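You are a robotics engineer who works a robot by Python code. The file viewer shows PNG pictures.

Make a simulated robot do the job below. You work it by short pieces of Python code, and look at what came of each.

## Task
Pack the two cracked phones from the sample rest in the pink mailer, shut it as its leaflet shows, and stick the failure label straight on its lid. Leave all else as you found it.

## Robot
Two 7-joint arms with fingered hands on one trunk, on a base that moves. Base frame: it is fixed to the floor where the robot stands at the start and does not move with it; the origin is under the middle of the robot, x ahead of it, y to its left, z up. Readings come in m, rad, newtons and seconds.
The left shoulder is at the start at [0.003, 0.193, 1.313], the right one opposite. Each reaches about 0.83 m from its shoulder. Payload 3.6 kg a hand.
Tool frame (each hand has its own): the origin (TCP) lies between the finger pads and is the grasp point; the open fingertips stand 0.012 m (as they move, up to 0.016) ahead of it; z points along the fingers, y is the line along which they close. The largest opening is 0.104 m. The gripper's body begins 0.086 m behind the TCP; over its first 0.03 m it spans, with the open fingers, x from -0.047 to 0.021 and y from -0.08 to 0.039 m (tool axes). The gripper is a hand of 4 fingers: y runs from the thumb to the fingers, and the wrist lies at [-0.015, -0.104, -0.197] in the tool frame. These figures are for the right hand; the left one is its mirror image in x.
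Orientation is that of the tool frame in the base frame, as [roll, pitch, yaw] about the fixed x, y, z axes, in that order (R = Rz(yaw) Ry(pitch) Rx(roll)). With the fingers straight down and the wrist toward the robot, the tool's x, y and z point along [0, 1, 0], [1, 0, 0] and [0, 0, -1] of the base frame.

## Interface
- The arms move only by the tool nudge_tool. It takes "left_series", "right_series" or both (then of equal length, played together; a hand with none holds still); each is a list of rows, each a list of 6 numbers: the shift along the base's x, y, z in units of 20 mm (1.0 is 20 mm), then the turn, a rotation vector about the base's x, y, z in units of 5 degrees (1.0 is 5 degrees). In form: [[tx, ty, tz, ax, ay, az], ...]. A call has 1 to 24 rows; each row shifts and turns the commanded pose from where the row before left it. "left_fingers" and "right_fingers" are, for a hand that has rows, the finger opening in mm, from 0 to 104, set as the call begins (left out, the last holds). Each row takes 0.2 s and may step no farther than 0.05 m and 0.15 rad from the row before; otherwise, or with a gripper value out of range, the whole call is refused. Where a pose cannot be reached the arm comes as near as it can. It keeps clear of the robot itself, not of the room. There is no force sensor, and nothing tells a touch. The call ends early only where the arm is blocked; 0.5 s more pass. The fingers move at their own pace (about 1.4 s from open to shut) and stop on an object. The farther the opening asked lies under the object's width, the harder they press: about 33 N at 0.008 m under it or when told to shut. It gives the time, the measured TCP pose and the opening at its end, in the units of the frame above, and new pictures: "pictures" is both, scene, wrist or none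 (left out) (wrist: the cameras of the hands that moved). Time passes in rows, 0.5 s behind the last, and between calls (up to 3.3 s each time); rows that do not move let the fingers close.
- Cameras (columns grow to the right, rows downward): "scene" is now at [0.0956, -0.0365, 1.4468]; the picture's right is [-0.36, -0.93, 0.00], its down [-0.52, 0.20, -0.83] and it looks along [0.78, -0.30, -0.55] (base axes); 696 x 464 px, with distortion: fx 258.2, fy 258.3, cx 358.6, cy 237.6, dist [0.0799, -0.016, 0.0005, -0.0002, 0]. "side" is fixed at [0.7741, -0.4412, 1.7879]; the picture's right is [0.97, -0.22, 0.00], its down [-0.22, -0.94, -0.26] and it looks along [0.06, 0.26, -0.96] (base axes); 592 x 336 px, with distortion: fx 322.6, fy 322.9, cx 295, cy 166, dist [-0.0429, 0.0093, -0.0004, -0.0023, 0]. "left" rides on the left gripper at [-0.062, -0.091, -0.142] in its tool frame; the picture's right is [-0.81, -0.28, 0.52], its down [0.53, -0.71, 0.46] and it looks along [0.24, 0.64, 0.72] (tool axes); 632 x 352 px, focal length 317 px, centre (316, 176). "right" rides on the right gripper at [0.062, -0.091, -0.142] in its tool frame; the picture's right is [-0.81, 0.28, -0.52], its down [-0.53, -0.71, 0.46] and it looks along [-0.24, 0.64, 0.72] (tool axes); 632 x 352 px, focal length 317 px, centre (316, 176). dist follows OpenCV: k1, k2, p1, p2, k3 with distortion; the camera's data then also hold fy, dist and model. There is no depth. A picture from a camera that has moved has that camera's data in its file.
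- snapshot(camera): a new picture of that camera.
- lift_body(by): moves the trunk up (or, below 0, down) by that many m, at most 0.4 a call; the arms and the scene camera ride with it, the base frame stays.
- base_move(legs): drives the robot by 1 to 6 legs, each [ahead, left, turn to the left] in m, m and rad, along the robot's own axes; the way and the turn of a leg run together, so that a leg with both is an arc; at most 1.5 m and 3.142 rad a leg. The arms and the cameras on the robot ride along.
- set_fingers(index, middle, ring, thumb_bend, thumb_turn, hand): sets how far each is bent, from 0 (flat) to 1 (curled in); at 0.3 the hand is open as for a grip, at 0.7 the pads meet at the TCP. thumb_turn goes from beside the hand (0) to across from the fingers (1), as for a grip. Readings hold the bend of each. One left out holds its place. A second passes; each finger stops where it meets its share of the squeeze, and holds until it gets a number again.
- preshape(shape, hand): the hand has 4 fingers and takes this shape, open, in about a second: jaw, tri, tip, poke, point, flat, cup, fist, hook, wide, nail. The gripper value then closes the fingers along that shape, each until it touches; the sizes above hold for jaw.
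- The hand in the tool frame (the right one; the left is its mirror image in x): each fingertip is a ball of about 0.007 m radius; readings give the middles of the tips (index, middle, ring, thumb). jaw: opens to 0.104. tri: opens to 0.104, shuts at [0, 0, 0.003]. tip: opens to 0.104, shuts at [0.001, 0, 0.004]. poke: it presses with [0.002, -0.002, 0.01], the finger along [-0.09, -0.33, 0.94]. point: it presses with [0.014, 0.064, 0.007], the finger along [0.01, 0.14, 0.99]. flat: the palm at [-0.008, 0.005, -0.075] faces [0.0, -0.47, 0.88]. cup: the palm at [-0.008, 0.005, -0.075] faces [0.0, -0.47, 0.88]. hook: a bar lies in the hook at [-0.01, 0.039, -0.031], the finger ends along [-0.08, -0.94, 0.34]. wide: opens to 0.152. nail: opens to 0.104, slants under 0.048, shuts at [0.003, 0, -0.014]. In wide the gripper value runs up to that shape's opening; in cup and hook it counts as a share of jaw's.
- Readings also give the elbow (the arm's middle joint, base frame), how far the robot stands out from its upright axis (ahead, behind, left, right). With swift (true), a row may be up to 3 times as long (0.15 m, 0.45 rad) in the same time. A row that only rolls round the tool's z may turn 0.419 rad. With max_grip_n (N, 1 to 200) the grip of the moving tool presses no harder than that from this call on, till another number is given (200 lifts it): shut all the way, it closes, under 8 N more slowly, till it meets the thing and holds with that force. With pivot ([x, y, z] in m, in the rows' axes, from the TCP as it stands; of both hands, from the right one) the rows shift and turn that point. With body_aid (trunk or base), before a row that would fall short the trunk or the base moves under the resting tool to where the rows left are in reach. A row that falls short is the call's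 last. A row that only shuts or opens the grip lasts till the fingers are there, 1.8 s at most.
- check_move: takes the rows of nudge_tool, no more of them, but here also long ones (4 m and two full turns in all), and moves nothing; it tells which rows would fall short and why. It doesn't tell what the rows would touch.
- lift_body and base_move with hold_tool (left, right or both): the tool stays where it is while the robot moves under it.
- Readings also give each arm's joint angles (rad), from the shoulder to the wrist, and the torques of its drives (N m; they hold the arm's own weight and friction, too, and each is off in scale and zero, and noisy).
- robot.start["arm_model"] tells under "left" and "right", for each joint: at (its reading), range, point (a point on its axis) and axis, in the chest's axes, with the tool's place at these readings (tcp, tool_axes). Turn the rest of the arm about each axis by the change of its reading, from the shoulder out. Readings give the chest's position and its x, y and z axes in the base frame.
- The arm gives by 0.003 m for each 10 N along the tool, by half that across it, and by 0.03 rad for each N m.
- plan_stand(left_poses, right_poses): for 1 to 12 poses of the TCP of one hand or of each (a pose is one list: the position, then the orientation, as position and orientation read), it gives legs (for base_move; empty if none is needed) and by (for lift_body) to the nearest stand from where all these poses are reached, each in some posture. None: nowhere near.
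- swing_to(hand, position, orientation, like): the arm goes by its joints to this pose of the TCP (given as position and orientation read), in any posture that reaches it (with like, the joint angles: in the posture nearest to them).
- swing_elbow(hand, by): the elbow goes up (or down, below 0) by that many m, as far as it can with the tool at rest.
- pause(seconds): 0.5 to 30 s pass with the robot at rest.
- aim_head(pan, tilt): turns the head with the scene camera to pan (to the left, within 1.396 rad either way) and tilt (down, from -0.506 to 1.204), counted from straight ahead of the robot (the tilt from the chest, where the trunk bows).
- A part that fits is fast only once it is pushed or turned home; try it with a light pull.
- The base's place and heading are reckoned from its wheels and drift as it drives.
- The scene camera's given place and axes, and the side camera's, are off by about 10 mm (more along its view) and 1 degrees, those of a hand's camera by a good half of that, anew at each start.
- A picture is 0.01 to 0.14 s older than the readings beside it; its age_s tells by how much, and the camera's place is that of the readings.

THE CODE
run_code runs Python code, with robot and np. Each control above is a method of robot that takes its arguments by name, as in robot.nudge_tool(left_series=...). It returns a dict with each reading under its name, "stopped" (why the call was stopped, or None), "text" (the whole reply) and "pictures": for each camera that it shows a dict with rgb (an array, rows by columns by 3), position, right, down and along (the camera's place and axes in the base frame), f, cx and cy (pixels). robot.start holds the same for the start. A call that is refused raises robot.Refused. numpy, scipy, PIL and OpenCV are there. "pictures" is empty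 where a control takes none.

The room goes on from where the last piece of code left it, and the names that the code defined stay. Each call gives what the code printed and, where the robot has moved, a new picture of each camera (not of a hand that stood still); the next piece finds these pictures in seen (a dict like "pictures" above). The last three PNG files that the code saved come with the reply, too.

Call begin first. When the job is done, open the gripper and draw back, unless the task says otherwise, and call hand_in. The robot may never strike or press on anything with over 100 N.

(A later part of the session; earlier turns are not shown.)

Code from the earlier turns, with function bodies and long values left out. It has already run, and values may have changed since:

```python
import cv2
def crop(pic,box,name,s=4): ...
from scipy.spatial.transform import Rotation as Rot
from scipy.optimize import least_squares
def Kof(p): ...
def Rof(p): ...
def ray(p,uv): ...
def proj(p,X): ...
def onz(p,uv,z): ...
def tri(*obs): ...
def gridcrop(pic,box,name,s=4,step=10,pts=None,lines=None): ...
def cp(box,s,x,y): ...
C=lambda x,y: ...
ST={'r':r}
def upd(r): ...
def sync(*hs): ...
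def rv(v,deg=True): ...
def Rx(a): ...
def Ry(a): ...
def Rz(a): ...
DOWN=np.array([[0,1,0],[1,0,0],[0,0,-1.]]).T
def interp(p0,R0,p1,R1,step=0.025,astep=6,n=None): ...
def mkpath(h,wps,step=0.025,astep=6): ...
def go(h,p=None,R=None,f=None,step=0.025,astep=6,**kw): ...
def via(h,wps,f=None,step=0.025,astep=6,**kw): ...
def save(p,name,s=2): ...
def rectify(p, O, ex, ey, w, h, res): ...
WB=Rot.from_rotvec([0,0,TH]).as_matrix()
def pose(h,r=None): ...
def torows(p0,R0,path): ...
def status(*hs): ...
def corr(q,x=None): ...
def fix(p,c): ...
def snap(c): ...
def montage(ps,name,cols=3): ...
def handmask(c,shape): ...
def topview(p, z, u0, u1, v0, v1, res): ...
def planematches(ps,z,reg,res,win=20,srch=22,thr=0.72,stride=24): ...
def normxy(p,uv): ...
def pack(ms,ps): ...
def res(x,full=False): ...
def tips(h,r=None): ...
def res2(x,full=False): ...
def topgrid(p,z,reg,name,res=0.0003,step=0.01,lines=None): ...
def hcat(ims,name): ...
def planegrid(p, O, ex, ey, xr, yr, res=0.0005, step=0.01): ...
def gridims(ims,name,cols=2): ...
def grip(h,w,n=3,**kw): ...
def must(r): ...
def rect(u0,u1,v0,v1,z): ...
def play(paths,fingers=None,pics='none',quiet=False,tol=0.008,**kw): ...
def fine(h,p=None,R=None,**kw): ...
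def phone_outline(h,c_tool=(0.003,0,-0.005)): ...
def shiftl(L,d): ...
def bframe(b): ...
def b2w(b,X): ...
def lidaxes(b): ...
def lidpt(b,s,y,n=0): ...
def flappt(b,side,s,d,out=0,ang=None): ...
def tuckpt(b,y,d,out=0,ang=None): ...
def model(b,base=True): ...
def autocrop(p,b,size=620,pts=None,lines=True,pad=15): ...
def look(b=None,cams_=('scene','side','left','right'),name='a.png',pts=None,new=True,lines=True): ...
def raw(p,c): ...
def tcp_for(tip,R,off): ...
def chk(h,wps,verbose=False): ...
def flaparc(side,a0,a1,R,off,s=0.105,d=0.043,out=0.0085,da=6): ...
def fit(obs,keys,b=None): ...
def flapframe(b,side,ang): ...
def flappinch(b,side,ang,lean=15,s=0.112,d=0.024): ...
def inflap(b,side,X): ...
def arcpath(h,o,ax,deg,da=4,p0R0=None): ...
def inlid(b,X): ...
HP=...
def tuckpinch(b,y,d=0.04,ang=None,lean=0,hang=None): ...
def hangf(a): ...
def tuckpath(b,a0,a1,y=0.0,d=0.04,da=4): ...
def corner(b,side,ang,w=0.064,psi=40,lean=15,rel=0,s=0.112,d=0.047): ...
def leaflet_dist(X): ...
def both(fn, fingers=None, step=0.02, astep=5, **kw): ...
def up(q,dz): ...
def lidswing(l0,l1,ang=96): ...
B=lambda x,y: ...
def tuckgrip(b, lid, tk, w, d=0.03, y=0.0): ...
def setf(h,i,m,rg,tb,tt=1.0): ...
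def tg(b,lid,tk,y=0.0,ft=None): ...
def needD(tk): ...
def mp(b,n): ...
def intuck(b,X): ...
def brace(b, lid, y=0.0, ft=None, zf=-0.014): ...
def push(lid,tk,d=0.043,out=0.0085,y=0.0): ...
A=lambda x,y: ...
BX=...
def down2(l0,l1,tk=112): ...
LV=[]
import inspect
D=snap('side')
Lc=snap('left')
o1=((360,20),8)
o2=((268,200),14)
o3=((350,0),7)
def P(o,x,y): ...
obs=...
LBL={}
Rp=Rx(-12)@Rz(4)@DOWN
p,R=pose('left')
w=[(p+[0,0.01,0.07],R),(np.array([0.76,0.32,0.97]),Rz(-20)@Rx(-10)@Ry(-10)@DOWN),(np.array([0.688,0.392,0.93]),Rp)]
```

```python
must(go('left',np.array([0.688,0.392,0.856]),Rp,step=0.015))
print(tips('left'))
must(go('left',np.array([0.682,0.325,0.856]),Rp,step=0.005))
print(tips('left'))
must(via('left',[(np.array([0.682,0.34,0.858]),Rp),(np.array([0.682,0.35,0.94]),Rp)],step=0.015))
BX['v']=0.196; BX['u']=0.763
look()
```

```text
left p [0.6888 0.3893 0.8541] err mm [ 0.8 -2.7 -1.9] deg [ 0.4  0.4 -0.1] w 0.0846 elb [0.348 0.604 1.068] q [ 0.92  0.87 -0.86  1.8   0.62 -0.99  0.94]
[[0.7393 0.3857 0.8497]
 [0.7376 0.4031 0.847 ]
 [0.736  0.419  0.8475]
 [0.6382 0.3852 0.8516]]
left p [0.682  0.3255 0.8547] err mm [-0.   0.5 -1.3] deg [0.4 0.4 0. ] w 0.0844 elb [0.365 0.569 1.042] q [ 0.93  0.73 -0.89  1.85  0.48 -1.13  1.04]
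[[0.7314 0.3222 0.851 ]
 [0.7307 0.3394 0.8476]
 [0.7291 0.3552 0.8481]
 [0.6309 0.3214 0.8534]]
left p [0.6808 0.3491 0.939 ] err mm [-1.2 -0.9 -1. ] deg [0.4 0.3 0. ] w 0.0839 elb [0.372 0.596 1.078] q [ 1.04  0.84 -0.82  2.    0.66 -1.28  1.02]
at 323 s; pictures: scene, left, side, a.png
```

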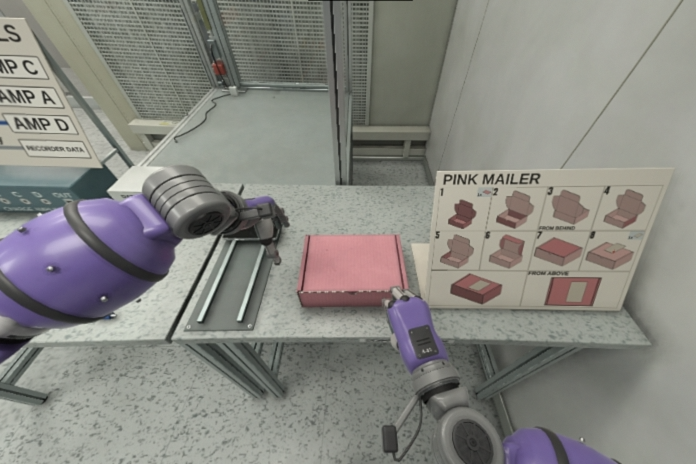

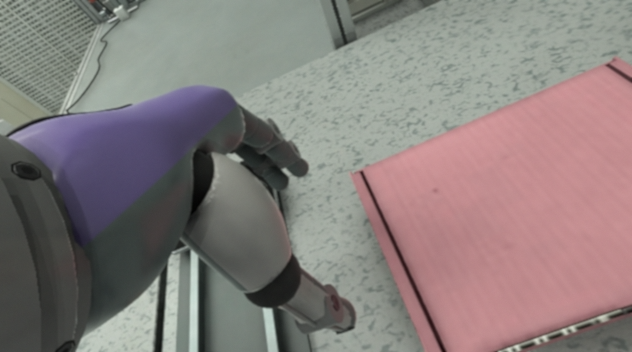

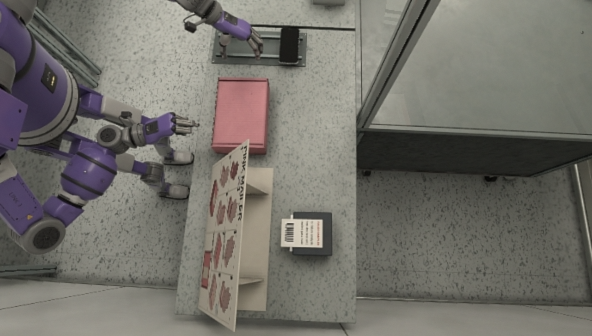

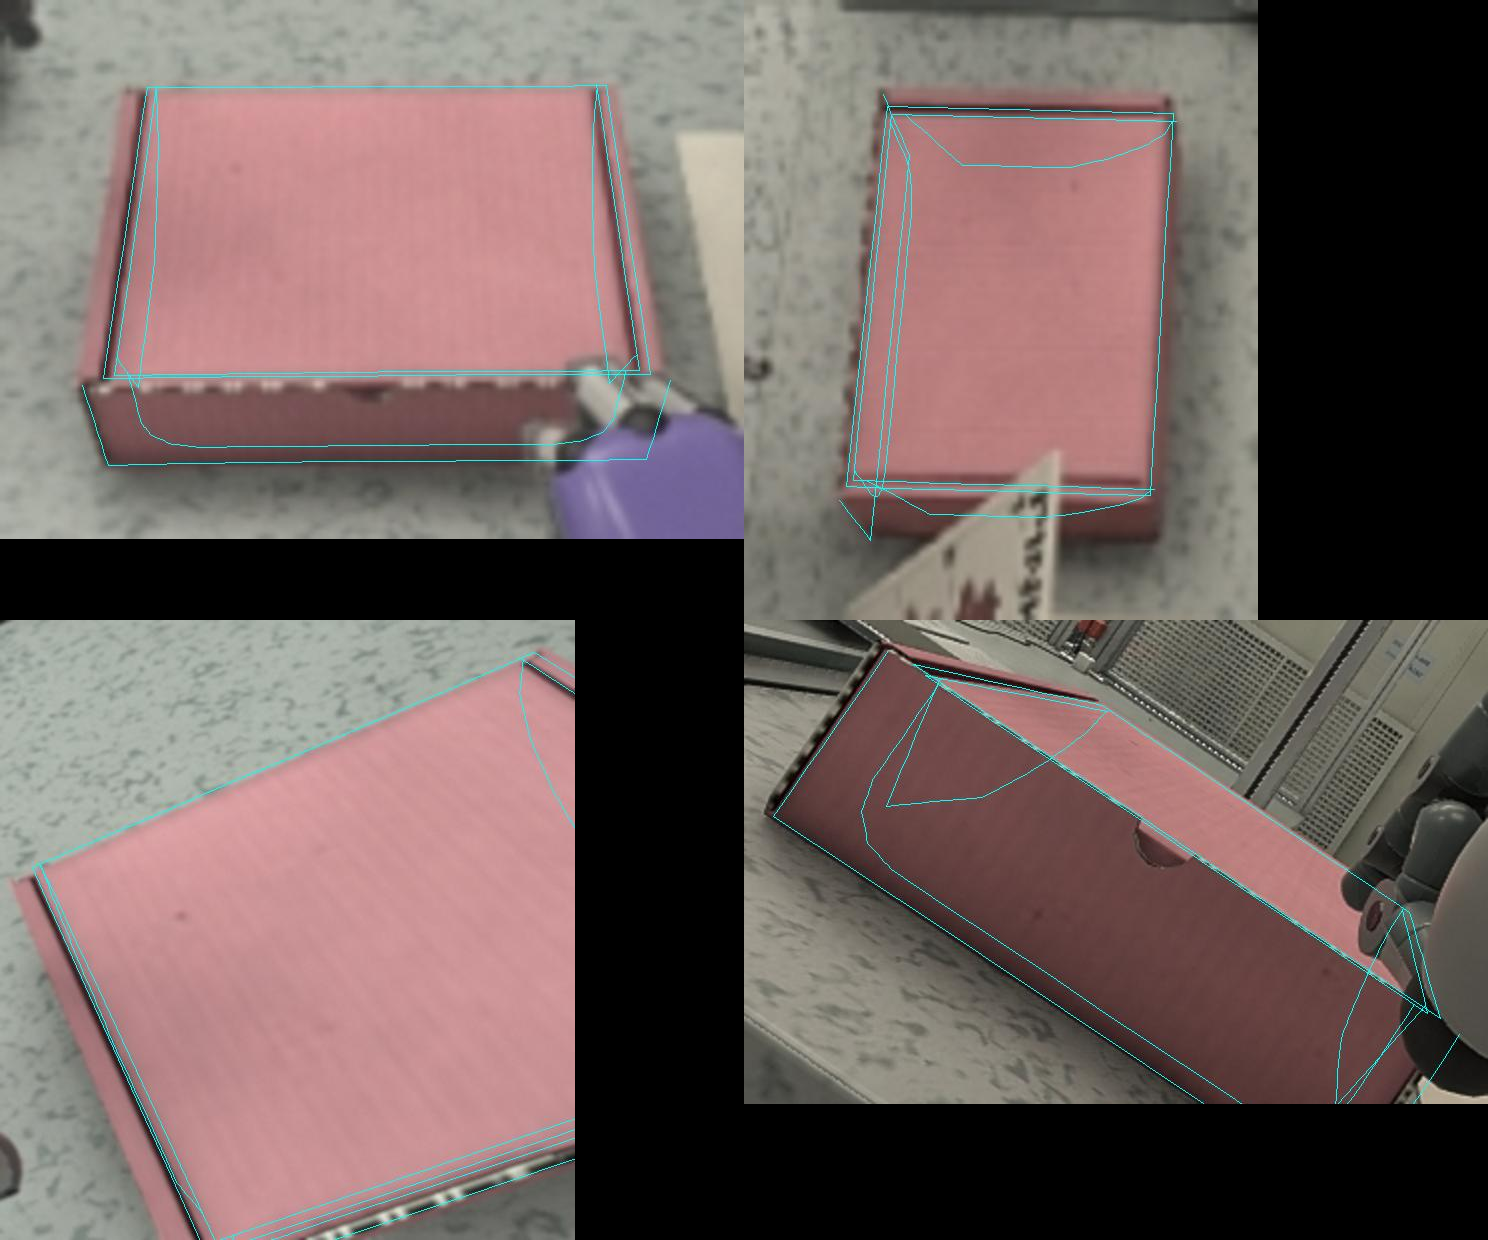

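```python
BX['v']=0.198; BX['u']=0.7625
r=upd(robot.pause(seconds=0.5))
print(r['text'])
print([k for k in r.keys()])
import json
print(json.dumps(robot.start['arm_model']['left'],default=lambda o:np.round(o,4).tolist()))
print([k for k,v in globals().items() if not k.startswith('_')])
print(WB,HP)
```

```text
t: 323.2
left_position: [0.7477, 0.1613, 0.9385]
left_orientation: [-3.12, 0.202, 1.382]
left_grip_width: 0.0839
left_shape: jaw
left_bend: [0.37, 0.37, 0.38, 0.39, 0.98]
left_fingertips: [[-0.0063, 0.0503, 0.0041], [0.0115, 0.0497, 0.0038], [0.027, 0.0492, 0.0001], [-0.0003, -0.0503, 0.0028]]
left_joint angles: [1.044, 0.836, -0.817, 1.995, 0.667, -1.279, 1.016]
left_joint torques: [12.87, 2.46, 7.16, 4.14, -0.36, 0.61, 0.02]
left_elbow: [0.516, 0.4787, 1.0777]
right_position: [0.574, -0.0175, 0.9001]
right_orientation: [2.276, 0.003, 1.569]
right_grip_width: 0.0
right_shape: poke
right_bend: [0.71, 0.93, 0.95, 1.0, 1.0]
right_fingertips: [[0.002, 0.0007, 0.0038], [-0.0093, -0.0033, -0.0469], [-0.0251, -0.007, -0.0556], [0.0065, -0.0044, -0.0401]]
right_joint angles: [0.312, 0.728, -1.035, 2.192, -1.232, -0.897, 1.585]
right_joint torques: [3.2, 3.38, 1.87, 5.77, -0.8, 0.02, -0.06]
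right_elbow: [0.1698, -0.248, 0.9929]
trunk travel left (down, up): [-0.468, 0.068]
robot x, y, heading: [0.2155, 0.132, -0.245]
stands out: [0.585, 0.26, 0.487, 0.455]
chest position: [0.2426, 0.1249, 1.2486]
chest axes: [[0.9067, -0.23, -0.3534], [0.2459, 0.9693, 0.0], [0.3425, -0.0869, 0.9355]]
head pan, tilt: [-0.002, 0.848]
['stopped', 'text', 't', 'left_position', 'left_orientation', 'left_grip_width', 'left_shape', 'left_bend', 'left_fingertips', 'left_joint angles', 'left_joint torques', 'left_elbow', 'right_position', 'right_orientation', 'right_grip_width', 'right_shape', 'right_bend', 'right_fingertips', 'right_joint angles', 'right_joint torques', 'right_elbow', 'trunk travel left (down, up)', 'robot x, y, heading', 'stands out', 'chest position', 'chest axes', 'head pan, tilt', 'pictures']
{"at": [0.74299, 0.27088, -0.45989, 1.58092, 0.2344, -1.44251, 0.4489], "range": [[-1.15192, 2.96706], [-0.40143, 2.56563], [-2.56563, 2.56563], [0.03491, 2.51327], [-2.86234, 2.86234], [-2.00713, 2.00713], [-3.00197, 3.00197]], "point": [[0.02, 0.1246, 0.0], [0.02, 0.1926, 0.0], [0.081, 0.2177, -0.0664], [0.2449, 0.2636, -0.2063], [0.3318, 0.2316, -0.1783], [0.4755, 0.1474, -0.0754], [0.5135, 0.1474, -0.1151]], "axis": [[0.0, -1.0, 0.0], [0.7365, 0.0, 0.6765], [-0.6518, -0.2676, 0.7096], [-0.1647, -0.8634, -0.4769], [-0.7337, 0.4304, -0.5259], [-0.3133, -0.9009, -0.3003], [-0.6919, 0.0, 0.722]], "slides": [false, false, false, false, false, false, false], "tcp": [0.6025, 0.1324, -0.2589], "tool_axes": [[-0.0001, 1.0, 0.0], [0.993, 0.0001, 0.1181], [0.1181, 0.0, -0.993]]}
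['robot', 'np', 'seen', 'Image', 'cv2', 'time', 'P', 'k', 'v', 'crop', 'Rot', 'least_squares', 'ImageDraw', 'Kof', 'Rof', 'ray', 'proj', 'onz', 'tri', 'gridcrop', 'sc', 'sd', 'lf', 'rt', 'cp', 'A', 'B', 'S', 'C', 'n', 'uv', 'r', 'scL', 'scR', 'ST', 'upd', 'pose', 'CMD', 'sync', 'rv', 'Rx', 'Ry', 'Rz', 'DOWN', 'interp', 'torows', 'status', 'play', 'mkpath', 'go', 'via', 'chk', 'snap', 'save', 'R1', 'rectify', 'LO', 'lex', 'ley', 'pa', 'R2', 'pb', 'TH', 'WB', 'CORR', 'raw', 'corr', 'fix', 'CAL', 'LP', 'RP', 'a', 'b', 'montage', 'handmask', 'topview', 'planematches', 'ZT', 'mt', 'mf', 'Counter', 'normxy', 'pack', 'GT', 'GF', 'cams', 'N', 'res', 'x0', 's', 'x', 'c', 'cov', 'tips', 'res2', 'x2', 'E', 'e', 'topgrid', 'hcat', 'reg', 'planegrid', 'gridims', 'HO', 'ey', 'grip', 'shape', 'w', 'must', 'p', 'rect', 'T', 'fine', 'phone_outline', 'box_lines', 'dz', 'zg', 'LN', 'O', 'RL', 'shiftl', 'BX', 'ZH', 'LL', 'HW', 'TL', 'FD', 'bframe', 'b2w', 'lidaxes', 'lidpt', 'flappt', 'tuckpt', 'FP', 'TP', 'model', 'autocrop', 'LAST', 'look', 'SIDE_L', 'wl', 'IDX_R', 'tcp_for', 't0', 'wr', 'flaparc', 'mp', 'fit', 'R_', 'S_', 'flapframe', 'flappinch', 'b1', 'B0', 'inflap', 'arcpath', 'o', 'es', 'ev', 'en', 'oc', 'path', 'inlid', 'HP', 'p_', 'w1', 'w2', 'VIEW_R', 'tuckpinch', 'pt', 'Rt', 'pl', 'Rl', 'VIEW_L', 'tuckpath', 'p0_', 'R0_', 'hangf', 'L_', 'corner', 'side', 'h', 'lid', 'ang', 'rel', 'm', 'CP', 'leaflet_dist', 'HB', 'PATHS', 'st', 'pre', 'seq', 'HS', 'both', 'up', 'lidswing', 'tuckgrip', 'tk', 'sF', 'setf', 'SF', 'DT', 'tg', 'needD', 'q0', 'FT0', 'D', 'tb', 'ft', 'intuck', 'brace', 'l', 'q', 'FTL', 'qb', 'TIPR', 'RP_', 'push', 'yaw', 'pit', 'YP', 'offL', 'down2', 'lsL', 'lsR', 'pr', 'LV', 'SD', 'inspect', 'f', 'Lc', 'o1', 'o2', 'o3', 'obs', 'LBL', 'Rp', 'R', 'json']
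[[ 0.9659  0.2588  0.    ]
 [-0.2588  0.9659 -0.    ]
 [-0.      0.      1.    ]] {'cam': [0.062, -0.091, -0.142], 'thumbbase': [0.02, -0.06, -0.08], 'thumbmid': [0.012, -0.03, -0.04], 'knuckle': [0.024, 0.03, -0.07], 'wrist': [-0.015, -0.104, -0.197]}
at 323 s; pictures: scene, side
```

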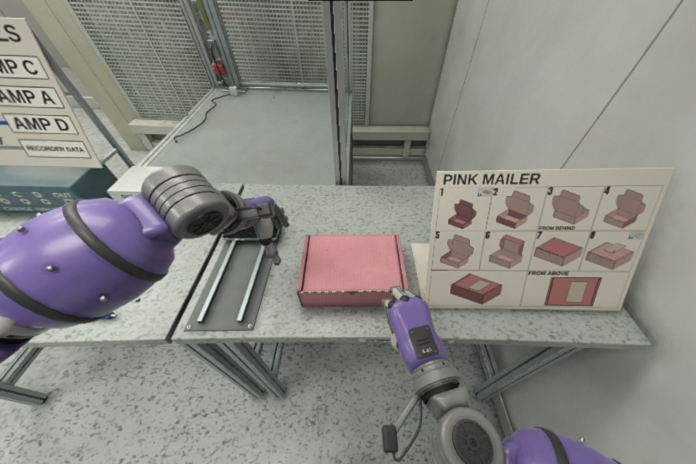

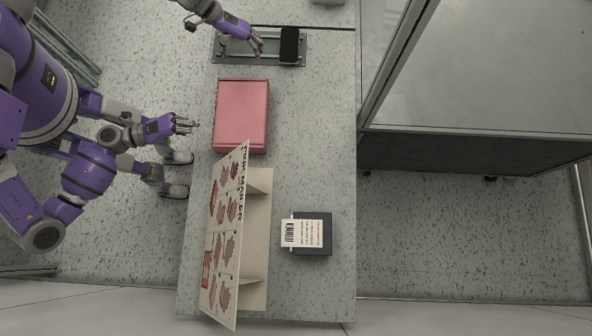

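```python
AM=robot.start['arm_model']
def fk(h,q,chest):
    m=AM[h]; cp_,CR=chest
    pts=[np.array(p,float) for p in m['point']]; axs=[np.array(a,float)/np.linalg.norm(a) for a in m['axis']]
    Rr=np.eye(3); t=np.zeros(3); out=[]
    for i in range(7):
        pi=Rr@pts[i]+t; ai=Rr@axs[i]; out.append(pi)
        Ri=Rot.from_rotvec(ai*(q[i]-m['at'][i])).as_matrix()
        Rr=Ri@Rr; t=Ri@(t-pi)+pi
    tcp=Rr@np.array(m['tcp'])+t; TA=Rr@np.array(m['tool_axes']).T
    return cp_+CR@tcp, CR@TA, np.array([cp_+CR@o for o in out])
def chest_now():
    r=ST['r'] if isinstance(ST,dict) and 'r' in ST else ST
    return WB.T@np.array(r['chest position']), WB.T@np.array(r['chest axes']).T
print(type(ST), list(ST.keys())[:5])
ch=chest_now(); print(ch)
for h in ('left','right'):
    a,b,c=fk(h,r[h+'_joint angles'],ch); print(a,pose(h)[0]); print(c); print(np.round(b.T@pose(h)[1],3))
D=snap('side'); S=snap('scene')
print(onz(D,(194,158),0.03),onz(D,(189,192),0.03), onz(D,(150,190),0.25),onz(D,(150,190),0.1))
gridcrop(D,(0,40,240,300),'a.png',s=5,step=20)
print(robot.start['chest position'],robot.start['chest axes'],robot.start['stands out'],robot.start['trunk travel left (down, up)'])
```

```text
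<class 'dict'> ['r']
(array([0.202 , 0.1834, 1.2486]), array([[ 0.9353, -0.0134,  0.3533],
       [ 0.0125,  0.9999,  0.0047],
       [-0.3534,  0.    ,  0.9355]]))
[0.6798 0.3481 0.9385] [0.6805 0.3493 0.9385]
[[0.2191 0.3083 1.2415]
 [0.2181 0.3763 1.2415]
 [0.2568 0.4463 1.1929]
 [0.3726 0.5956 1.0796]
 [0.4523 0.5412 1.0867]
 [0.5758 0.3959 1.1307]
 [0.6085 0.3892 1.087 ]]
[[ 1.     0.003  0.001]
 [-0.003  1.    -0.   ]
 [-0.001  0.     1.   ]]
[0.558  0.1311 0.9003] [0.559  0.1317 0.9001]
[[ 0.2224  0.0591  1.2415]
 [ 0.2233 -0.0089  1.2415]
 [ 0.2207 -0.0712  1.1717]
 [ 0.2284 -0.1978  0.9915]
 [ 0.2727 -0.1182  0.959 ]
 [ 0.3512  0.0608  0.949 ]
 [ 0.4043  0.0749  0.9456]]
[[ 1.     0.     0.   ]
 [-0.     1.     0.001]
 [-0.    -0.001  1.   ]]
[0.2732 0.2814 0.03  ] [0.2696 0.0856 0.03  ] [0.1529 0.0483 0.25  ] [0.0833 0.0747 0.1   ]
[-0.0168, 0.0001, 1.316] [[0.993, 0.0, -0.1183], [0.0, 1.0, 0.0], [0.1183, 0.0, 0.993]] [0.626, 0.26, 0.334, 0.438] [-0.536, 0.0]
at 323 s; pictures: a.png
```

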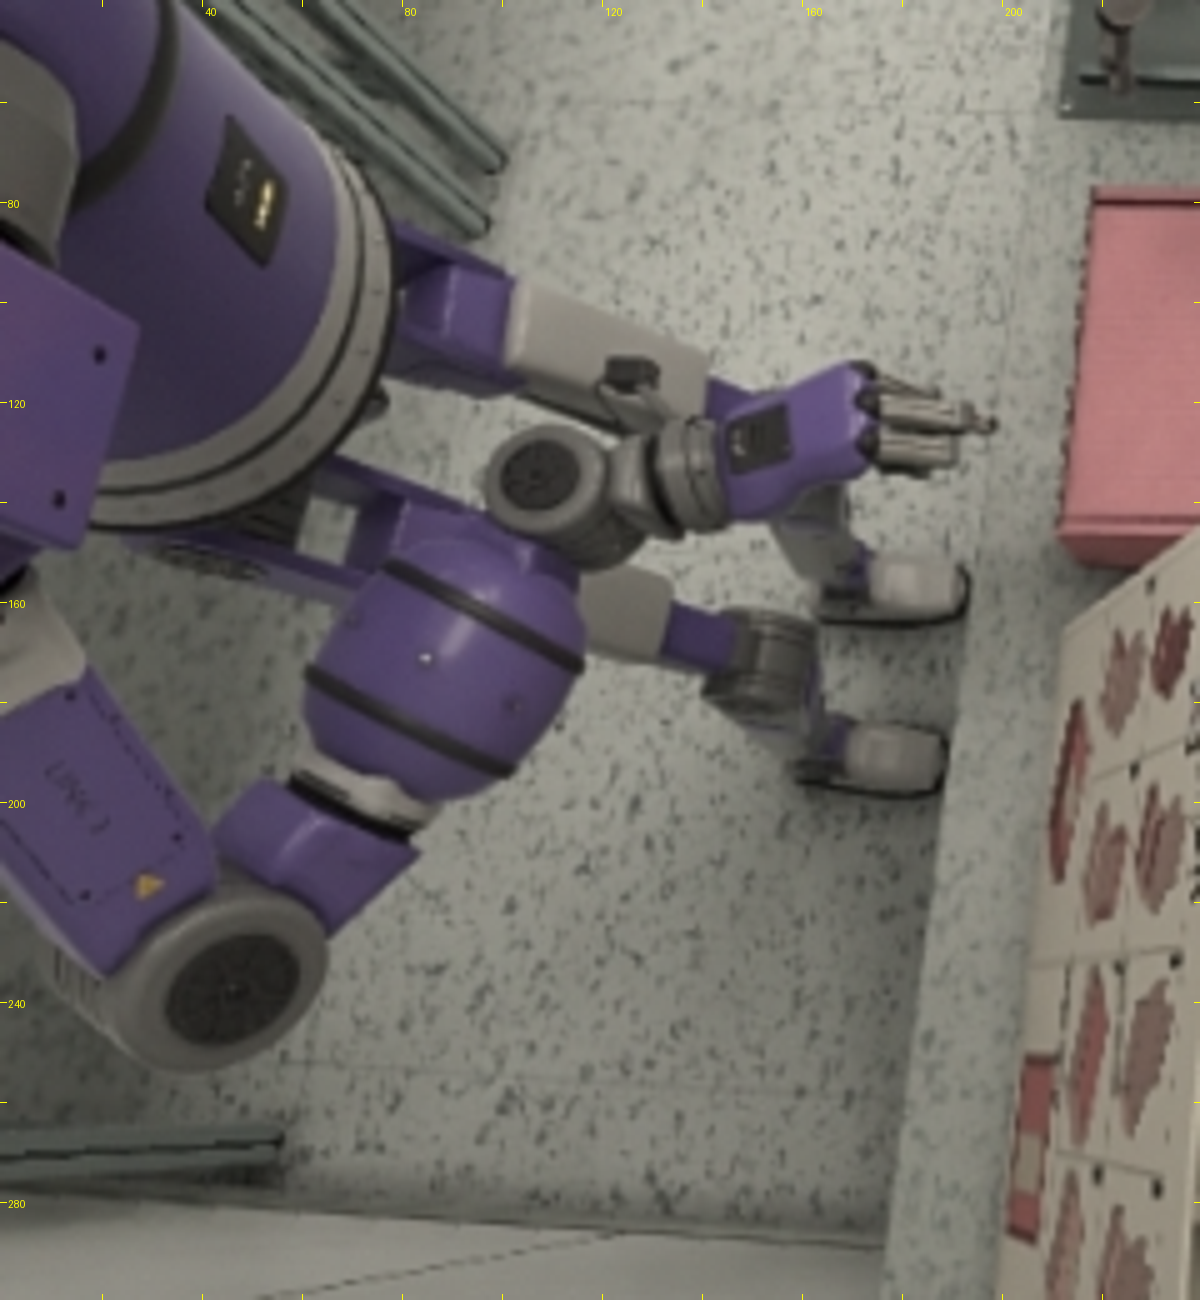

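```python
def rotz(a): return Rot.from_rotvec([0,0,a]).as_matrix()
bxy=r['robot x, y, heading']
B_now=(WB.T@np.array([bxy[0],bxy[1],0]), bxy[2]+np.radians(15))
print(B_now)
def chest_at(u,v,hd,dz=0):
    Rr=rotz(np.radians(hd)-B_now[1])
    return np.array([u,v,dz])+Rr@(ch[0]-B_now[0]), Rr@ch[1]
def ik(h,p,R,chest,q0,wq=0.01):
    rg=np.array(AM[h]['range'])
    def f(q):
        a,b,c=fk(h,q,chest)
        return np.r_[(a-p)*10,Rot.from_matrix(b@R.T).as_rotvec()*2,wq*(q-q0)]
    s=least_squares(f,np.clip(q0,rg[:,0]+0.06,rg[:,1]-0.06),bounds=(rg[:,0]+0.05,rg[:,1]-0.05))
    return s.x,np.linalg.norm(s.fun[:6])
def armclear(h,q,chest):
    a,b,c=fk(h,q,chest)
    el,wr=c[3],c[5]
    pts=[(el+(wr-el)*t,rr) for t,rr in [(0,0.06),(0.25,0.05),(0.5,0.06),(0.7,0.065),(1,0.04)]]
    pts+=[(c[1]+(el-c[1])*t,0.06) for t in (0.5,0.75)]
    mir=np.array([-1,1,1]) if h=='left' else np.ones(3)
    pts+=[(a+b@(np.array(HP['cam'])*mir),0.02),(c[6],0.04)]
    return np.array([float(np.ravel(leaflet_dist(x))[0])-rr for x,rr in pts])
print(leaflet_dist(np.array([0.745,0.039,1.165])),leaflet_dist(np.array([0.745,0.139,1.065])))
pG=np.array([0.838,-0.163,0.877])
qn=np.array(r['left_joint angles'])
for st_ in [(0.32,0.18,0),(0.34,0.10,0),(0.30,0.10,-20),(0.30,0.15,-30),(0.32,0.08,-30),(0.28,0.05,-30),(0.28,0.1,-45),(0.32,0.12,-20)]:
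  for beta in (0,10):
    RG=Ry(-beta)@Rz(-88.7)@DOWN
    C_=chest_at(*st_)
    q,e=ik('left',pG,RG,C_,qn)
    a,b,c=fk('left',q,C_)
    print(st_,beta,'e %.3f'%e,np.round(q,2),'elb',np.round(c[3],2),'clr',np.round(armclear('left',q,C_),3))
```

```text
(array([0.174 , 0.1833, 0.    ]), np.float64(0.016799387799149412))
[0.1] [0.1]
(0.32, 0.18, 0) 0 e 0.628 [ 1.55 -0.35 -1.57  0.66  1.61 -0.63 -0.68] elb [0.63 0.24 1.13] clr [ 0.18   0.118  0.037 -0.021  0.007  0.323  0.25  -0.01   0.025]
(0.32, 0.18, 0) 10 e 0.503 [ 1.53 -0.35 -1.57  0.72  1.38 -0.58 -0.59] elb [0.63 0.24 1.13] clr [ 0.179  0.117  0.035 -0.027 -0.009  0.322  0.249 -0.01   0.017]
(0.34, 0.1, 0) 0 e 0.080 [ 1.58 -0.35 -1.56  0.54  1.75 -0.84 -0.84] elb [0.65 0.16 1.14] clr [ 0.109  0.05  -0.014 -0.015  0.057  0.258  0.183  0.022  0.065]
(0.34, 0.1, 0) 10 e 0.000 [ 1.34 -0.33 -1.07  0.76  0.98 -0.96 -0.75] elb [0.63 0.16 1.09] clr [ 0.108  0.049 -0.029 -0.043  0.032  0.258  0.182  0.014  0.047]
(0.3, 0.1, -20) 0 e 0.000 [ 1.35  0.04 -0.86  0.85  1.12 -1.09 -0.71] elb [0.66 0.16 1.09] clr [ 0.087  0.028 -0.037 -0.014  0.066  0.229  0.155  0.028  0.072]
(0.3, 0.1, -20) 10 e 0.000 [ 1.34  0.14 -1.04  1.08  1.02 -0.97 -0.55] elb [0.67 0.19 1.08] clr [ 0.108  0.048 -0.031 -0.037  0.032  0.234  0.167  0.014  0.047]
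(0.3, 0.15, -30) 0 e 0.000 [ 1.35  0.15 -0.85  0.88  1.1  -1.05 -0.61] elb [0.68 0.18 1.09] clr [ 0.093  0.034 -0.026 -0.008  0.066  0.227  0.156  0.028  0.072]
(0.3, 0.15, -30) 10 e 0.000 [ 1.34  0.24 -1.03  1.09  0.99 -0.94 -0.43] elb [0.69 0.2  1.08] clr [ 0.113  0.052 -0.023 -0.029  0.032  0.233  0.167  0.014  0.047]
(0.32, 0.08, -30) 0 e 0.000 [ 1.23  0.42 -0.9   1.31  1.14 -1.08 -0.45] elb [0.71 0.2  1.06] clr [ 0.1    0.044 -0.012  0.     0.066  0.19   0.135  0.028  0.072]
(0.32, 0.08, -30) 10 e 0.000 [ 1.26  0.5  -1.06  1.46  0.98 -0.96 -0.29] elb [0.72 0.22 1.07] clr [ 0.118  0.058 -0.013 -0.021  0.032  0.195  0.146  0.014  0.047]
(0.28, 0.05, -30) 0 e 0.000 [ 1.23  0.44 -0.81  1.2   1.2  -1.11 -0.61] elb [0.68 0.17 1.07] clr [ 0.087  0.03  -0.033 -0.011  0.066  0.2    0.136  0.028  0.072]
(0.28, 0.05, -30) 10 e 0.000 [ 1.24  0.53 -0.97  1.38  1.07 -0.97 -0.47] elb [0.68 0.2  1.07] clr [ 0.11   0.05  -0.028 -0.033  0.032  0.206  0.149  0.014  0.047]
(0.28, 0.1, -45) 0 e 0.000 [ 1.12  0.69 -0.75  1.34  1.21 -1.04 -0.45] elb [0.71 0.2  1.07] clr [ 0.101  0.045 -0.011  0.     0.066  0.187  0.133  0.028  0.072]
(0.28, 0.1, -45) 10 e 0.000 [ 1.16  0.78 -0.92  1.49  1.04 -0.9  -0.28] elb [0.72 0.22 1.09] clr [ 0.119  0.059 -0.011 -0.02   0.032  0.193  0.145  0.014  0.047]
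(0.32, 0.12, -20) 0 e 0.000 [ 1.35  0.01 -0.91  0.88  1.09 -1.07 -0.64] elb [0.68 0.17 1.08] clr [ 0.091  0.032 -0.03  -0.01   0.066  0.227  0.155  0.028  0.072]
(0.32, 0.12, -20) 10 e 0.000 [ 1.34  0.11 -1.08  1.1   0.98 -0.96 -0.47] elb [0.68 0.2  1.08] clr [ 0.111  0.051 -0.026 -0.032  0.032  0.232  0.166  0.014  0.047]
at 323 s; pictures: none, as the robot has not moved
```

```python
def ikc(h,p,R,chest,q0,want=0.06,wq=0.005):
    rg=np.array(AM[h]['range'])
    def f(q):
        a,b,c=fk(h,q,chest)
        cl=armclear(h,q,chest)[:7]
        return np.r_[(a-p)*30,Rot.from_matrix(b@R.T).as_rotvec()*6,wq*(q-q0),np.maximum(0,want-cl)*2]
    s=least_squares(f,np.clip(q0,rg[:,0]+0.11,rg[:,1]-0.11),bounds=(rg[:,0]+0.1,rg[:,1]-0.1),max_nfev=60)
    return s.x,np.linalg.norm(s.fun[:6])
for st_ in [(0.32,0.08,-30),(0.30,0.10,-45),(0.34,0.12,-35),(0.34,0.05,-20),(0.33,0.12,-50)]:
  for beta in (0,-10,-20):
    RG=Ry(-beta)@Rz(-88.7)@DOWN
    C_=chest_at(*st_)
    q,e=ikc('left',pG,RG,C_,qn)
    a,b,c=fk('left',q,C_)
    print(st_,beta,'e %.3f'%e,np.round(q,2),'elb',np.round(c[3],2),'wr',np.round(c[5],2),'clr',np.round(armclear('left',q,C_)[[1,2,3,4,7]],3))
```

```text
(0.32, 0.08, -30) 0 e 0.007 [ 2.04  0.37 -2.37  1.31  2.5  -0.29 -0.75] elb [0.76 0.15 1.25] wr [ 0.85 -0.06  1.07] clr [0.11  0.056 0.036 0.066 0.028]
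(0.32, 0.08, -30) -10 e 0.003 [ 1.94  0.37 -2.27  1.12  2.72 -0.53 -0.94] elb [0.76 0.15 1.23] wr [ 0.88 -0.06  1.07] clr [0.094 0.054 0.05  0.1   0.046]
(0.32, 0.08, -30) -20 e 0.001 [ 1.82  0.33 -2.14  0.86  2.76 -0.81 -0.97] elb [0.76 0.14 1.19] wr [ 0.92 -0.06  1.06] clr [0.069 0.049 0.063 0.132 0.068]
(0.3, 0.1, -45) 0 e 0.002 [ 2.1   0.68 -2.47  1.43  2.43 -0.22 -0.69] elb [0.78 0.15 1.26] wr [ 0.85 -0.06  1.07] clr [0.119 0.065 0.041 0.066 0.028]
(0.3, 0.1, -45) -10 e 0.002 [ 1.9   0.75 -2.13  1.26  2.42 -0.52 -0.75] elb [0.78 0.17 1.22] wr [ 0.88 -0.06  1.07] clr [0.099 0.058 0.054 0.1   0.046]
(0.3, 0.1, -45) -20 e 0.000 [ 1.79  0.71 -2.01  1.04  2.6  -0.75 -0.88] elb [0.78 0.15 1.19] wr [ 0.92 -0.06  1.06] clr [0.081 0.059 0.069 0.132 0.068]
(0.34, 0.12, -35) 0 e 0.003 [ 2.    0.43 -2.27  1.36  2.04 -0.29 -0.3 ] elb [0.79 0.17 1.24] wr [ 0.85 -0.06  1.07] clr [0.116 0.061 0.041 0.066 0.028]
(0.34, 0.12, -35) -10 e 0.002 [ 1.84  0.47 -2.03  1.18  2.25 -0.54 -0.58] elb [0.79 0.18 1.2 ] wr [ 0.88 -0.06  1.07] clr [0.1   0.059 0.055 0.1   0.046]
(0.34, 0.12, -35) -20 e 0.000 [ 1.73  0.43 -1.86  0.96  2.39 -0.78 -0.73] elb [0.78 0.17 1.17] wr [ 0.92 -0.06  1.06] clr [0.081 0.059 0.07  0.132 0.068]
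(0.34, 0.05, -20) 0 e 0.003 [ 2.06  0.19 -2.42  1.3   2.72 -0.28 -0.94] elb [0.75 0.14 1.26] wr [ 0.85 -0.06  1.07] clr [0.111 0.057 0.035 0.066 0.028]
(0.34, 0.05, -20) -10 e 0.002 [ 1.95  0.21 -2.29  1.11  2.76 -0.55 -0.98] elb [0.76 0.15 1.23] wr [ 0.88 -0.06  1.07] clr [0.092 0.052 0.048 0.1   0.046]
(0.34, 0.05, -20) -20 e 0.001 [ 1.82  0.17 -2.15  0.85  2.76 -0.83 -0.99] elb [0.75 0.14 1.19] wr [ 0.92 -0.06  1.06] clr [0.065 0.047 0.061 0.132 0.068]
(0.33, 0.12, -50) 0 e 0.005 [ 2.    0.86 -2.24  1.58  1.59 -0.31  0.04] elb [0.82 0.18 1.24] wr [ 0.85 -0.06  1.07] clr [0.125 0.07  0.048 0.066 0.028]
(0.33, 0.12, -50) -10 e 0.000 [ 1.63  0.92 -1.68  1.43  1.83 -0.61 -0.33] elb [0.81 0.2  1.18] wr [ 0.88 -0.06  1.07] clr [0.105 0.064 0.059 0.1   0.046]
(0.33, 0.12, -50) -20 e 0.000 [ 1.34  0.85 -1.19  1.25  1.84 -0.9  -0.47] elb [0.8  0.2  1.12] wr [ 0.92 -0.06  1.06] clr [0.083 0.06  0.072 0.132 0.068]
at 323 s; pictures: none, as the robot has not moved
```

```python
R_=Ry(-5)@Rz(-55)@DOWN
w=[(np.array([0.73,0.24,0.97]),R_)]
print(chk('left',w,True))
must(via('left',w))
r=upd(robot.preshape(shape='tip',hand='left'))
print(r['left_bend'],r['left_fingertips'],r['left_grip_width'])
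for wv in (95,77):
    grip('left',wv,3)
    r=ST['r']; print(r['left_bend'],r['left_fingertips'],r['left_grip_width'])
S=snap('scene');Lc=snap('left');Rc=snap('right')
tp=tips('left')
uv=proj(S,tp).mean(0)
gridcrop(S,(int(uv[0]-70),int(uv[1]-70),int(uv[0]+70),int(uv[1]+40)),'a.png',s=8,pts=tp)
gridcrop(Lc,(100,60,450,352),'b.png',s=3,step=20,pts=tp)
```

```text
every row is in reach
left fingertips at the last pose, as now bent (base frame): [[0.778, -0.007, 0.966], [0.793, -0.001, 0.968], [0.808, 0.005, 0.973], [0.749, 0.089, 0.963]]
True
left p [0.7284 0.2382 0.9684] err mm [-1.6 -1.8 -1.6] deg [ 0.3 -0.1  0. ] w 0.0839 elb [0.459 0.531 1.11 ] q [ 1.37  0.58 -1.02  1.64  1.12 -1.1  -0.12]
[0.31, 0.9, 0.92, 0.34, 0.98] [[-0.0012, 0.0584, 0.0037], [0.0096, -0.0032, -0.0421], [0.0256, -0.0074, -0.0513], [-0.0004, -0.0594, 0.0011]] 0.0974
[0.33, 0.93, 0.95, 0.34, 0.98] [[-0.0008, 0.0544, 0.0035], [0.0088, -0.0037, -0.0469], [0.0247, -0.0068, -0.0544], [-0.0002, -0.0547, 0.0022]] 0.0926
[0.4, 0.93, 0.95, 0.39, 0.99] [[-0.0002, 0.0453, 0.0038], [0.0088, -0.0037, -0.0469], [0.0247, -0.0068, -0.0544], [0.0002, -0.0461, 0.0042]] 0.0798
at 329 s; pictures: scene, left, side, a.png, b.png
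```

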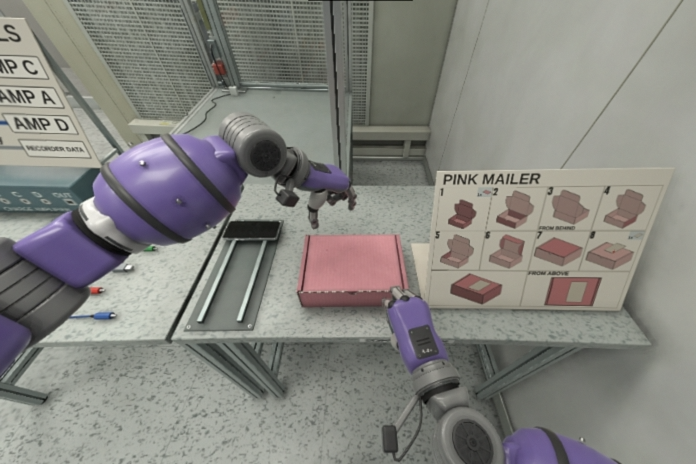

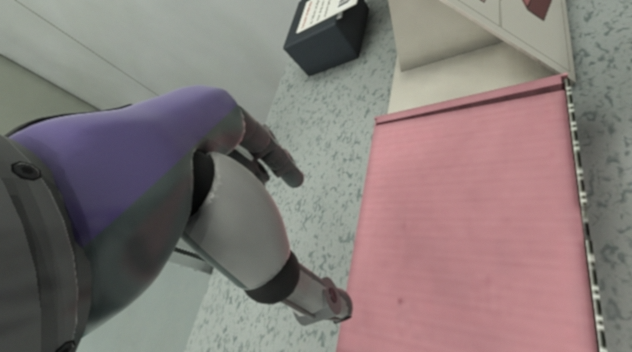

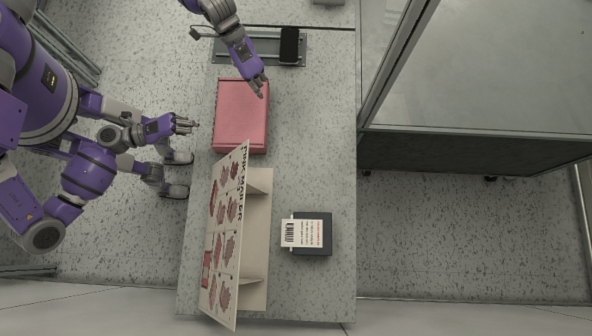

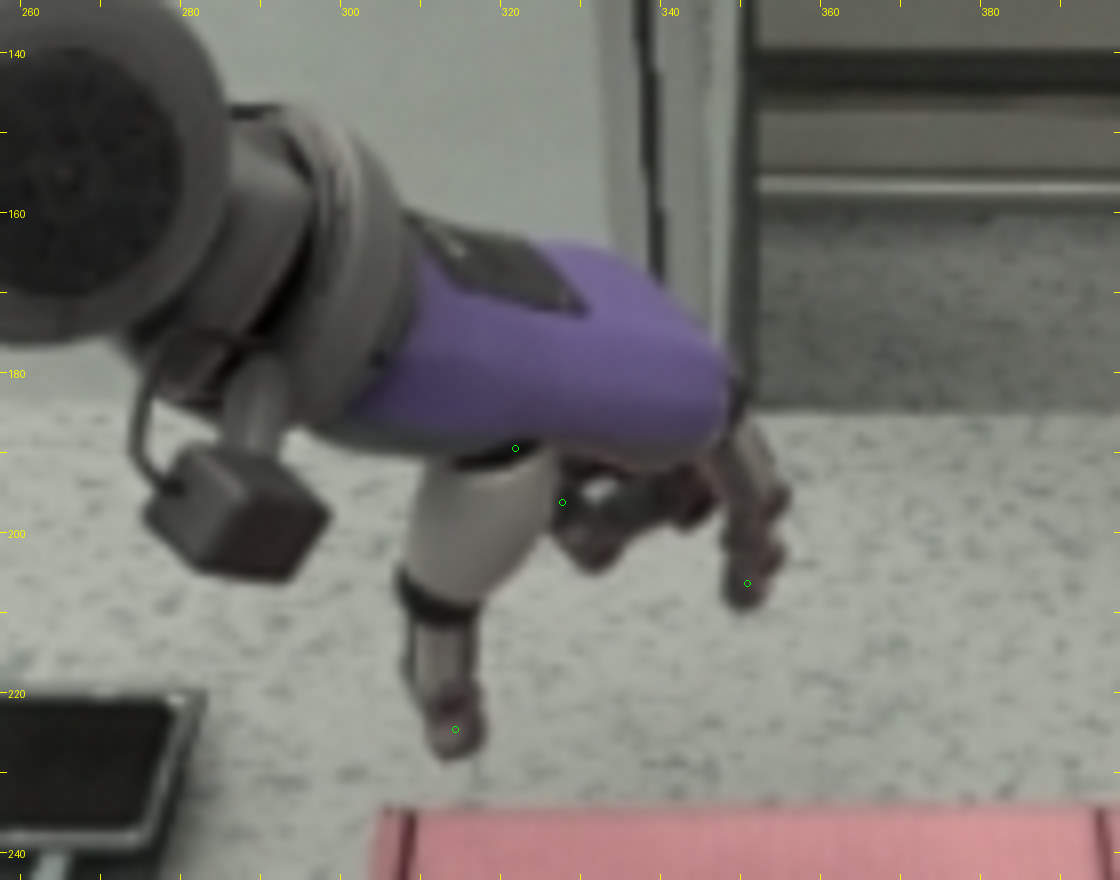

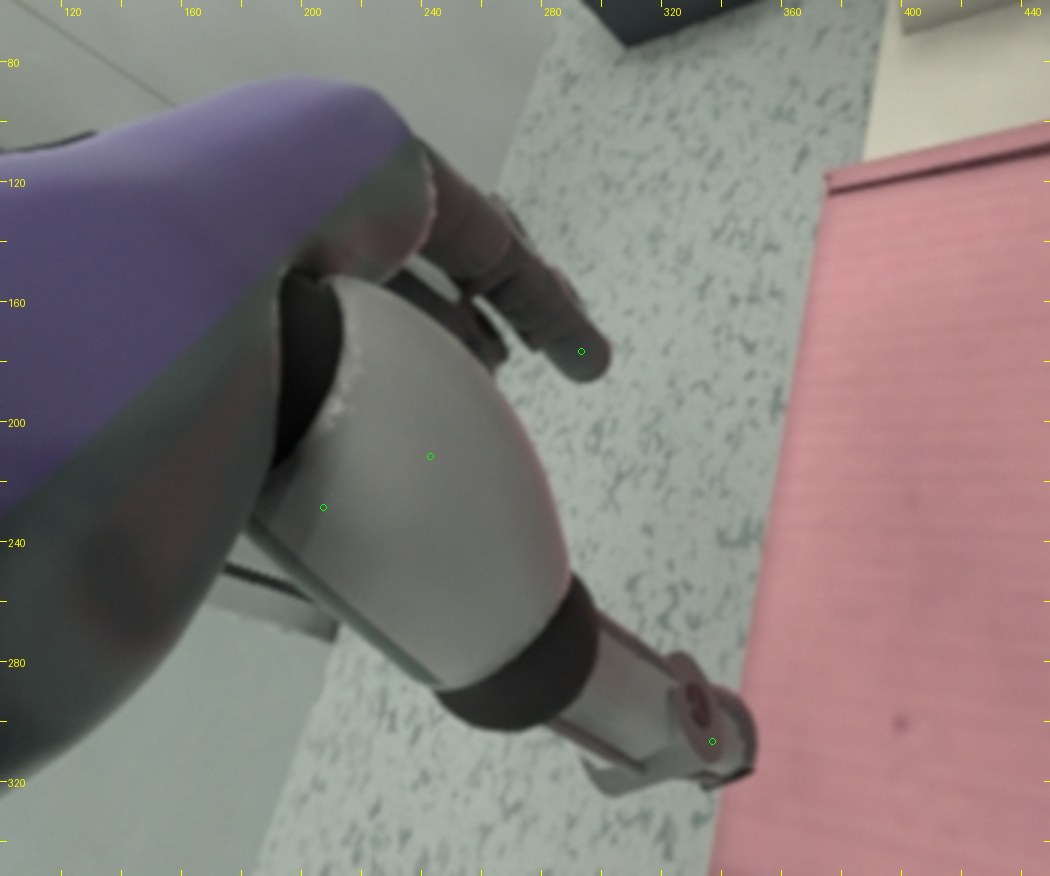

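```python
REF=dict(S=S,L=Lc,D=snap('side'),R=Rc)
w=[(np.array([0.52,0.02,0.91]),Rz(0)@Ry(-45)@DOWN),(np.array([0.50,-0.06,0.91]),Rz(-5)@Ry(-45)@DOWN)]
print(chk('right',w,True))
must(via('right',w))
r=upd(robot.base_move(legs=[[0,0,np.radians(-46)]],hold_tool='left')); sync()
print(r['stopped'],r['robot x, y, heading'],r['stands out']); status(); print(chest_now())
```

```text
every row is in reach
right fingertips at the last pose, as now bent (base frame): [[0.47, -0.186, 0.908], [0.43, -0.183, 0.94], [0.417, -0.195, 0.944], [0.439, -0.17, 0.936]]
True
right p [ 0.4995 -0.0598  0.9121] err mm [-0.5  0.2  2.1] deg [0.1 0.1 0.2] w 0.0 elb [ 0.194 -0.294  1.116] q [-0.06  1.22 -0.85  2.39 -1.25 -1.28  1.95]
None [0.2166, 0.1321, -1.054] [0.408, 0.26, 0.575, 0.549]
left p [0.7284 0.2373 0.9677] err mm [0. 0. 0.] deg [0. 0. 0.] w 0.0802 elb [0.524 0.52  1.332] q [ 0.92  1.97 -1.13  2.17  1.08 -0.28  0.51]
right p [ 0.2237 -0.222   0.9107] err mm [0. 0. 0.] deg [0. 0. 0.] w 0.0 elb [-0.156 -0.162  1.118] q [-0.06  1.22 -0.85  2.39 -1.25 -1.28  1.94]
(array([0.1943, 0.1614, 1.2477]), array([[ 0.6575,  0.7109,  0.2495],
       [-0.6647,  0.7033, -0.2522],
       [-0.3547,  0.    ,  0.935 ]]))
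at 338 s; pictures: scene, right, side
```

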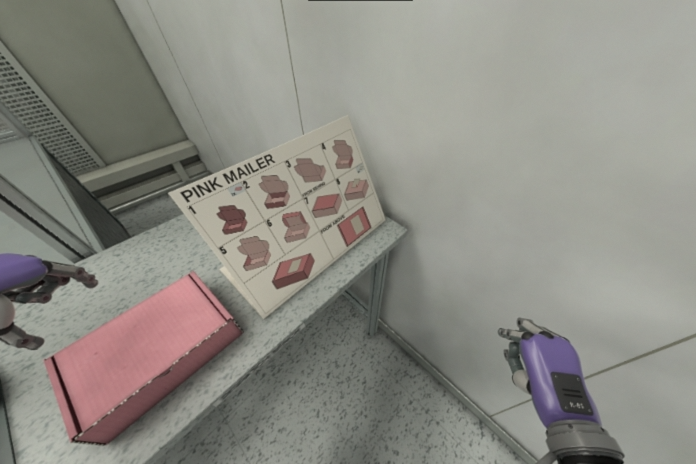

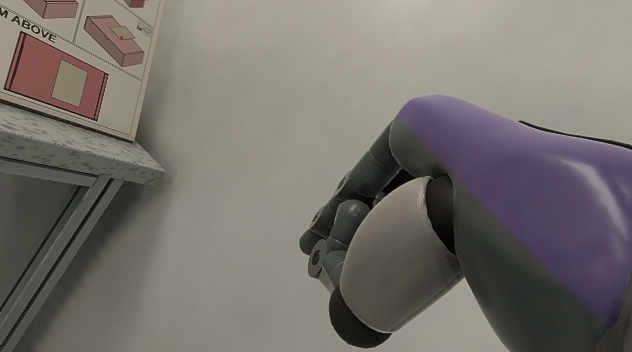

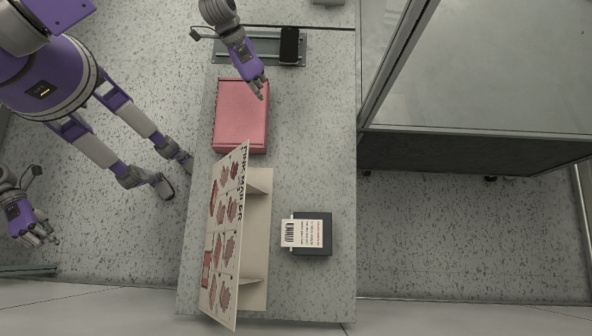

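```python
R_=Ry(5)@Rz(-80)@DOWN
w=[(np.array([0.84,0.16,0.98]),R_)]
print(chk('left',w,True))
must(via('left',w))
hd=ST['r']['robot x, y, heading'][2]+np.radians(15)
d=rotz(-hd)@np.array([0.155,-0.063,0]); print(d)
r=upd(robot.base_move(legs=[[float(d[0]),float(d[1]),0]],hold_tool='left')); sync()
print(r['stopped'],r['robot x, y, heading'],r['stands out']); status(); print(chest_now())
r=upd(robot.aim_head(pan=0.6,tilt=0.75))
```

```text
every row is in reach
left fingertips at the last pose, as now bent (base frame): [[0.849, -0.107, 0.976], [0.866, -0.061, 1.027], [0.883, -0.059, 1.033], [0.857, -0.017, 0.978]]
True
left p [0.8421 0.1606 0.9804] err mm [2.1 0.6 0.4] deg [ 0.3 -0.2 -0.1] w 0.0803 elb [0.613 0.425 1.176] q [ 1.06  1.27 -0.62  1.28  1.8  -1.19 -0.77]
[0.1537 0.0661 0.    ]
None [0.3512, 0.0321, -1.05] [0.392, 0.26, 0.585, 0.548]
left p [0.8429 0.1624 0.9807] err mm [0. 0. 0.] deg [0. 0. 0.] w 0.0803 elb [0.692 0.449 1.328] q [ 0.82  1.94 -0.98  2.04  2.33 -0.53 -0.89]
right p [ 0.3813 -0.2857  0.9118] err mm [0. 0. 0.] deg [0. 0. 0.] w 0.0 elb [-0.001 -0.228  1.113] q [-0.06  1.21 -0.85  2.39 -1.25 -1.28  1.95]
(array([0.3493, 0.0985, 1.2492]), array([[ 0.6608,  0.7083,  0.2483],
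       [-0.6633,  0.7059, -0.2485],
       [-0.3513, -0.0005,  0.9363]]))
at 346 s; pictures: scene, right, left, side
```

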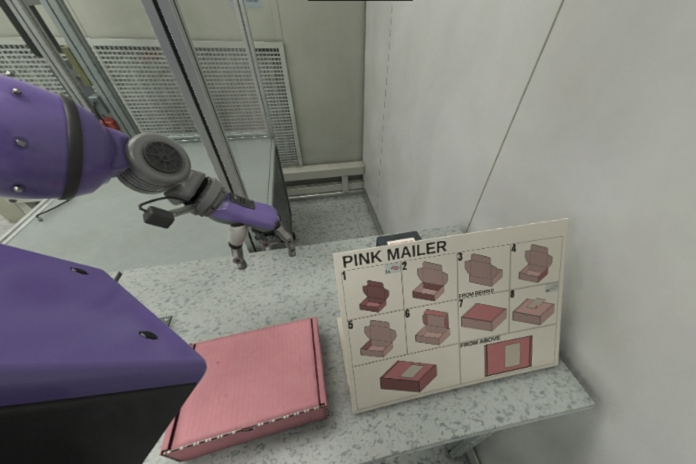

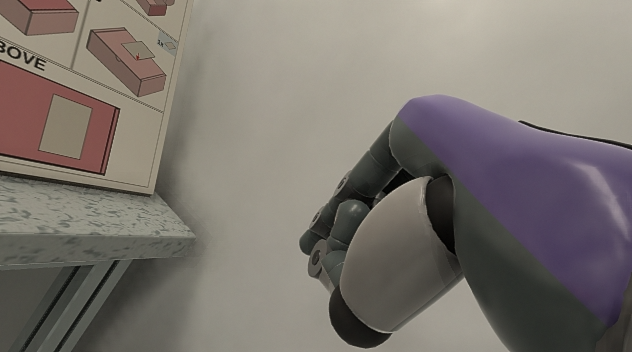

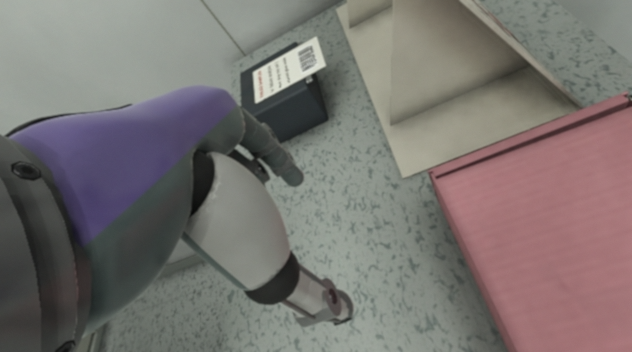

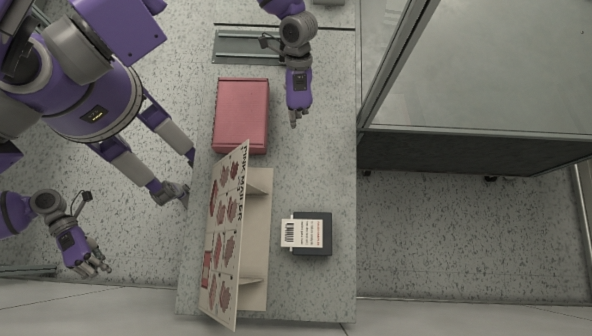

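```python
LBP={k:v[0] for k,v in LBL.items()}
Lc=snap('left'); S=snap('scene'); Rc=snap('right'); D=snap('side')
pts=np.array(list(LBP.values()))
gridcrop(Lc,(220,20,350,150),'a.png',s=8,pts=pts)
gridcrop(Rc,(0,40,200,210),'b.png',s=6,step=20)
def regis(p0,p1,reg,z=0.8004,res=0.001):
    # planar transform that maps table points as measured in p0 to as measured in p1
    u=np.arange(reg[0],reg[1],res); v=np.arange(reg[2],reg[3],res)
    U,V=np.meshgrid(u,v); X=np.stack([U.ravel(),V.ravel(),np.full(U.size,z)],1)
    ims=[]
    for p in (p0,p1):
        uv=proj(p,X).astype(np.float32)
        g=cv2.cvtColor(p['rgb'],cv2.COLOR_RGB2GRAY)
        im=cv2.remap(g,uv[:,0].reshape(U.shape),uv[:,1].reshape(U.shape),cv2.INTER_CUBIC)
        ims.append(cv2.createCLAHE(3,(4,4)).apply(im))
    sf=cv2.SIFT_create(contrastThreshold=0.02)
    k0,d0=sf.detectAndCompute(ims[0],None); k1,d1=sf.detectAndCompute(ims[1],None)
    mm=cv2.BFMatcher().knnMatch(d0,d1,k=2)
    g=[m for m,n in mm if m.distance<0.8*n.distance]
    A_=np.array([k0[m.queryIdx].pt for m in g])*res+[reg[0],reg[2]]; B_=np.array([k1[m.trainIdx].pt for m in g])*res+[reg[0],reg[2]]
    ok=np.linalg.norm(A_-B_,axis=1)<0.04; A_,B_=A_[ok],B_[ok]
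    M,inl=cv2.estimateAffinePartial2D(A_,B_,ransacReprojThreshold=0.0015)
    inl=inl.ravel()>0
    c=A_[inl].mean(0)
    print('n',inl.sum(),'of',len(A_),'centre',c,'shift mm',(B_[inl].mean(0)-c)*1000,'rot',np.degrees(np.arctan2(M[1,0],M[0,0])),'scale',np.hypot(M[0,0],M[1,0]))
    return M
for p0 in (LV[1],LV[2],REF['L']):
    try: M=regis(p0,Lc,(0.76,1.04,-0.2,0.3))
    except Exception as e: print(e)
```

```text
n 485 of 512 centre [0.8589 0.0309] shift mm [1.617  2.7947] rot 0.38282728306013714 scale 1.0064189155380328
n 507 of 524 centre [0.8577 0.0322] shift mm [1.8336 6.7358] rot 0.34396822842828795 scale 0.9954856575678644
n 222 of 238 centre [0.8531 0.0718] shift mm [0.7591 3.7656] rot 0.34366641178660784 scale 1.0017115923792848
at 346 s; pictures: a.png, b.png
```

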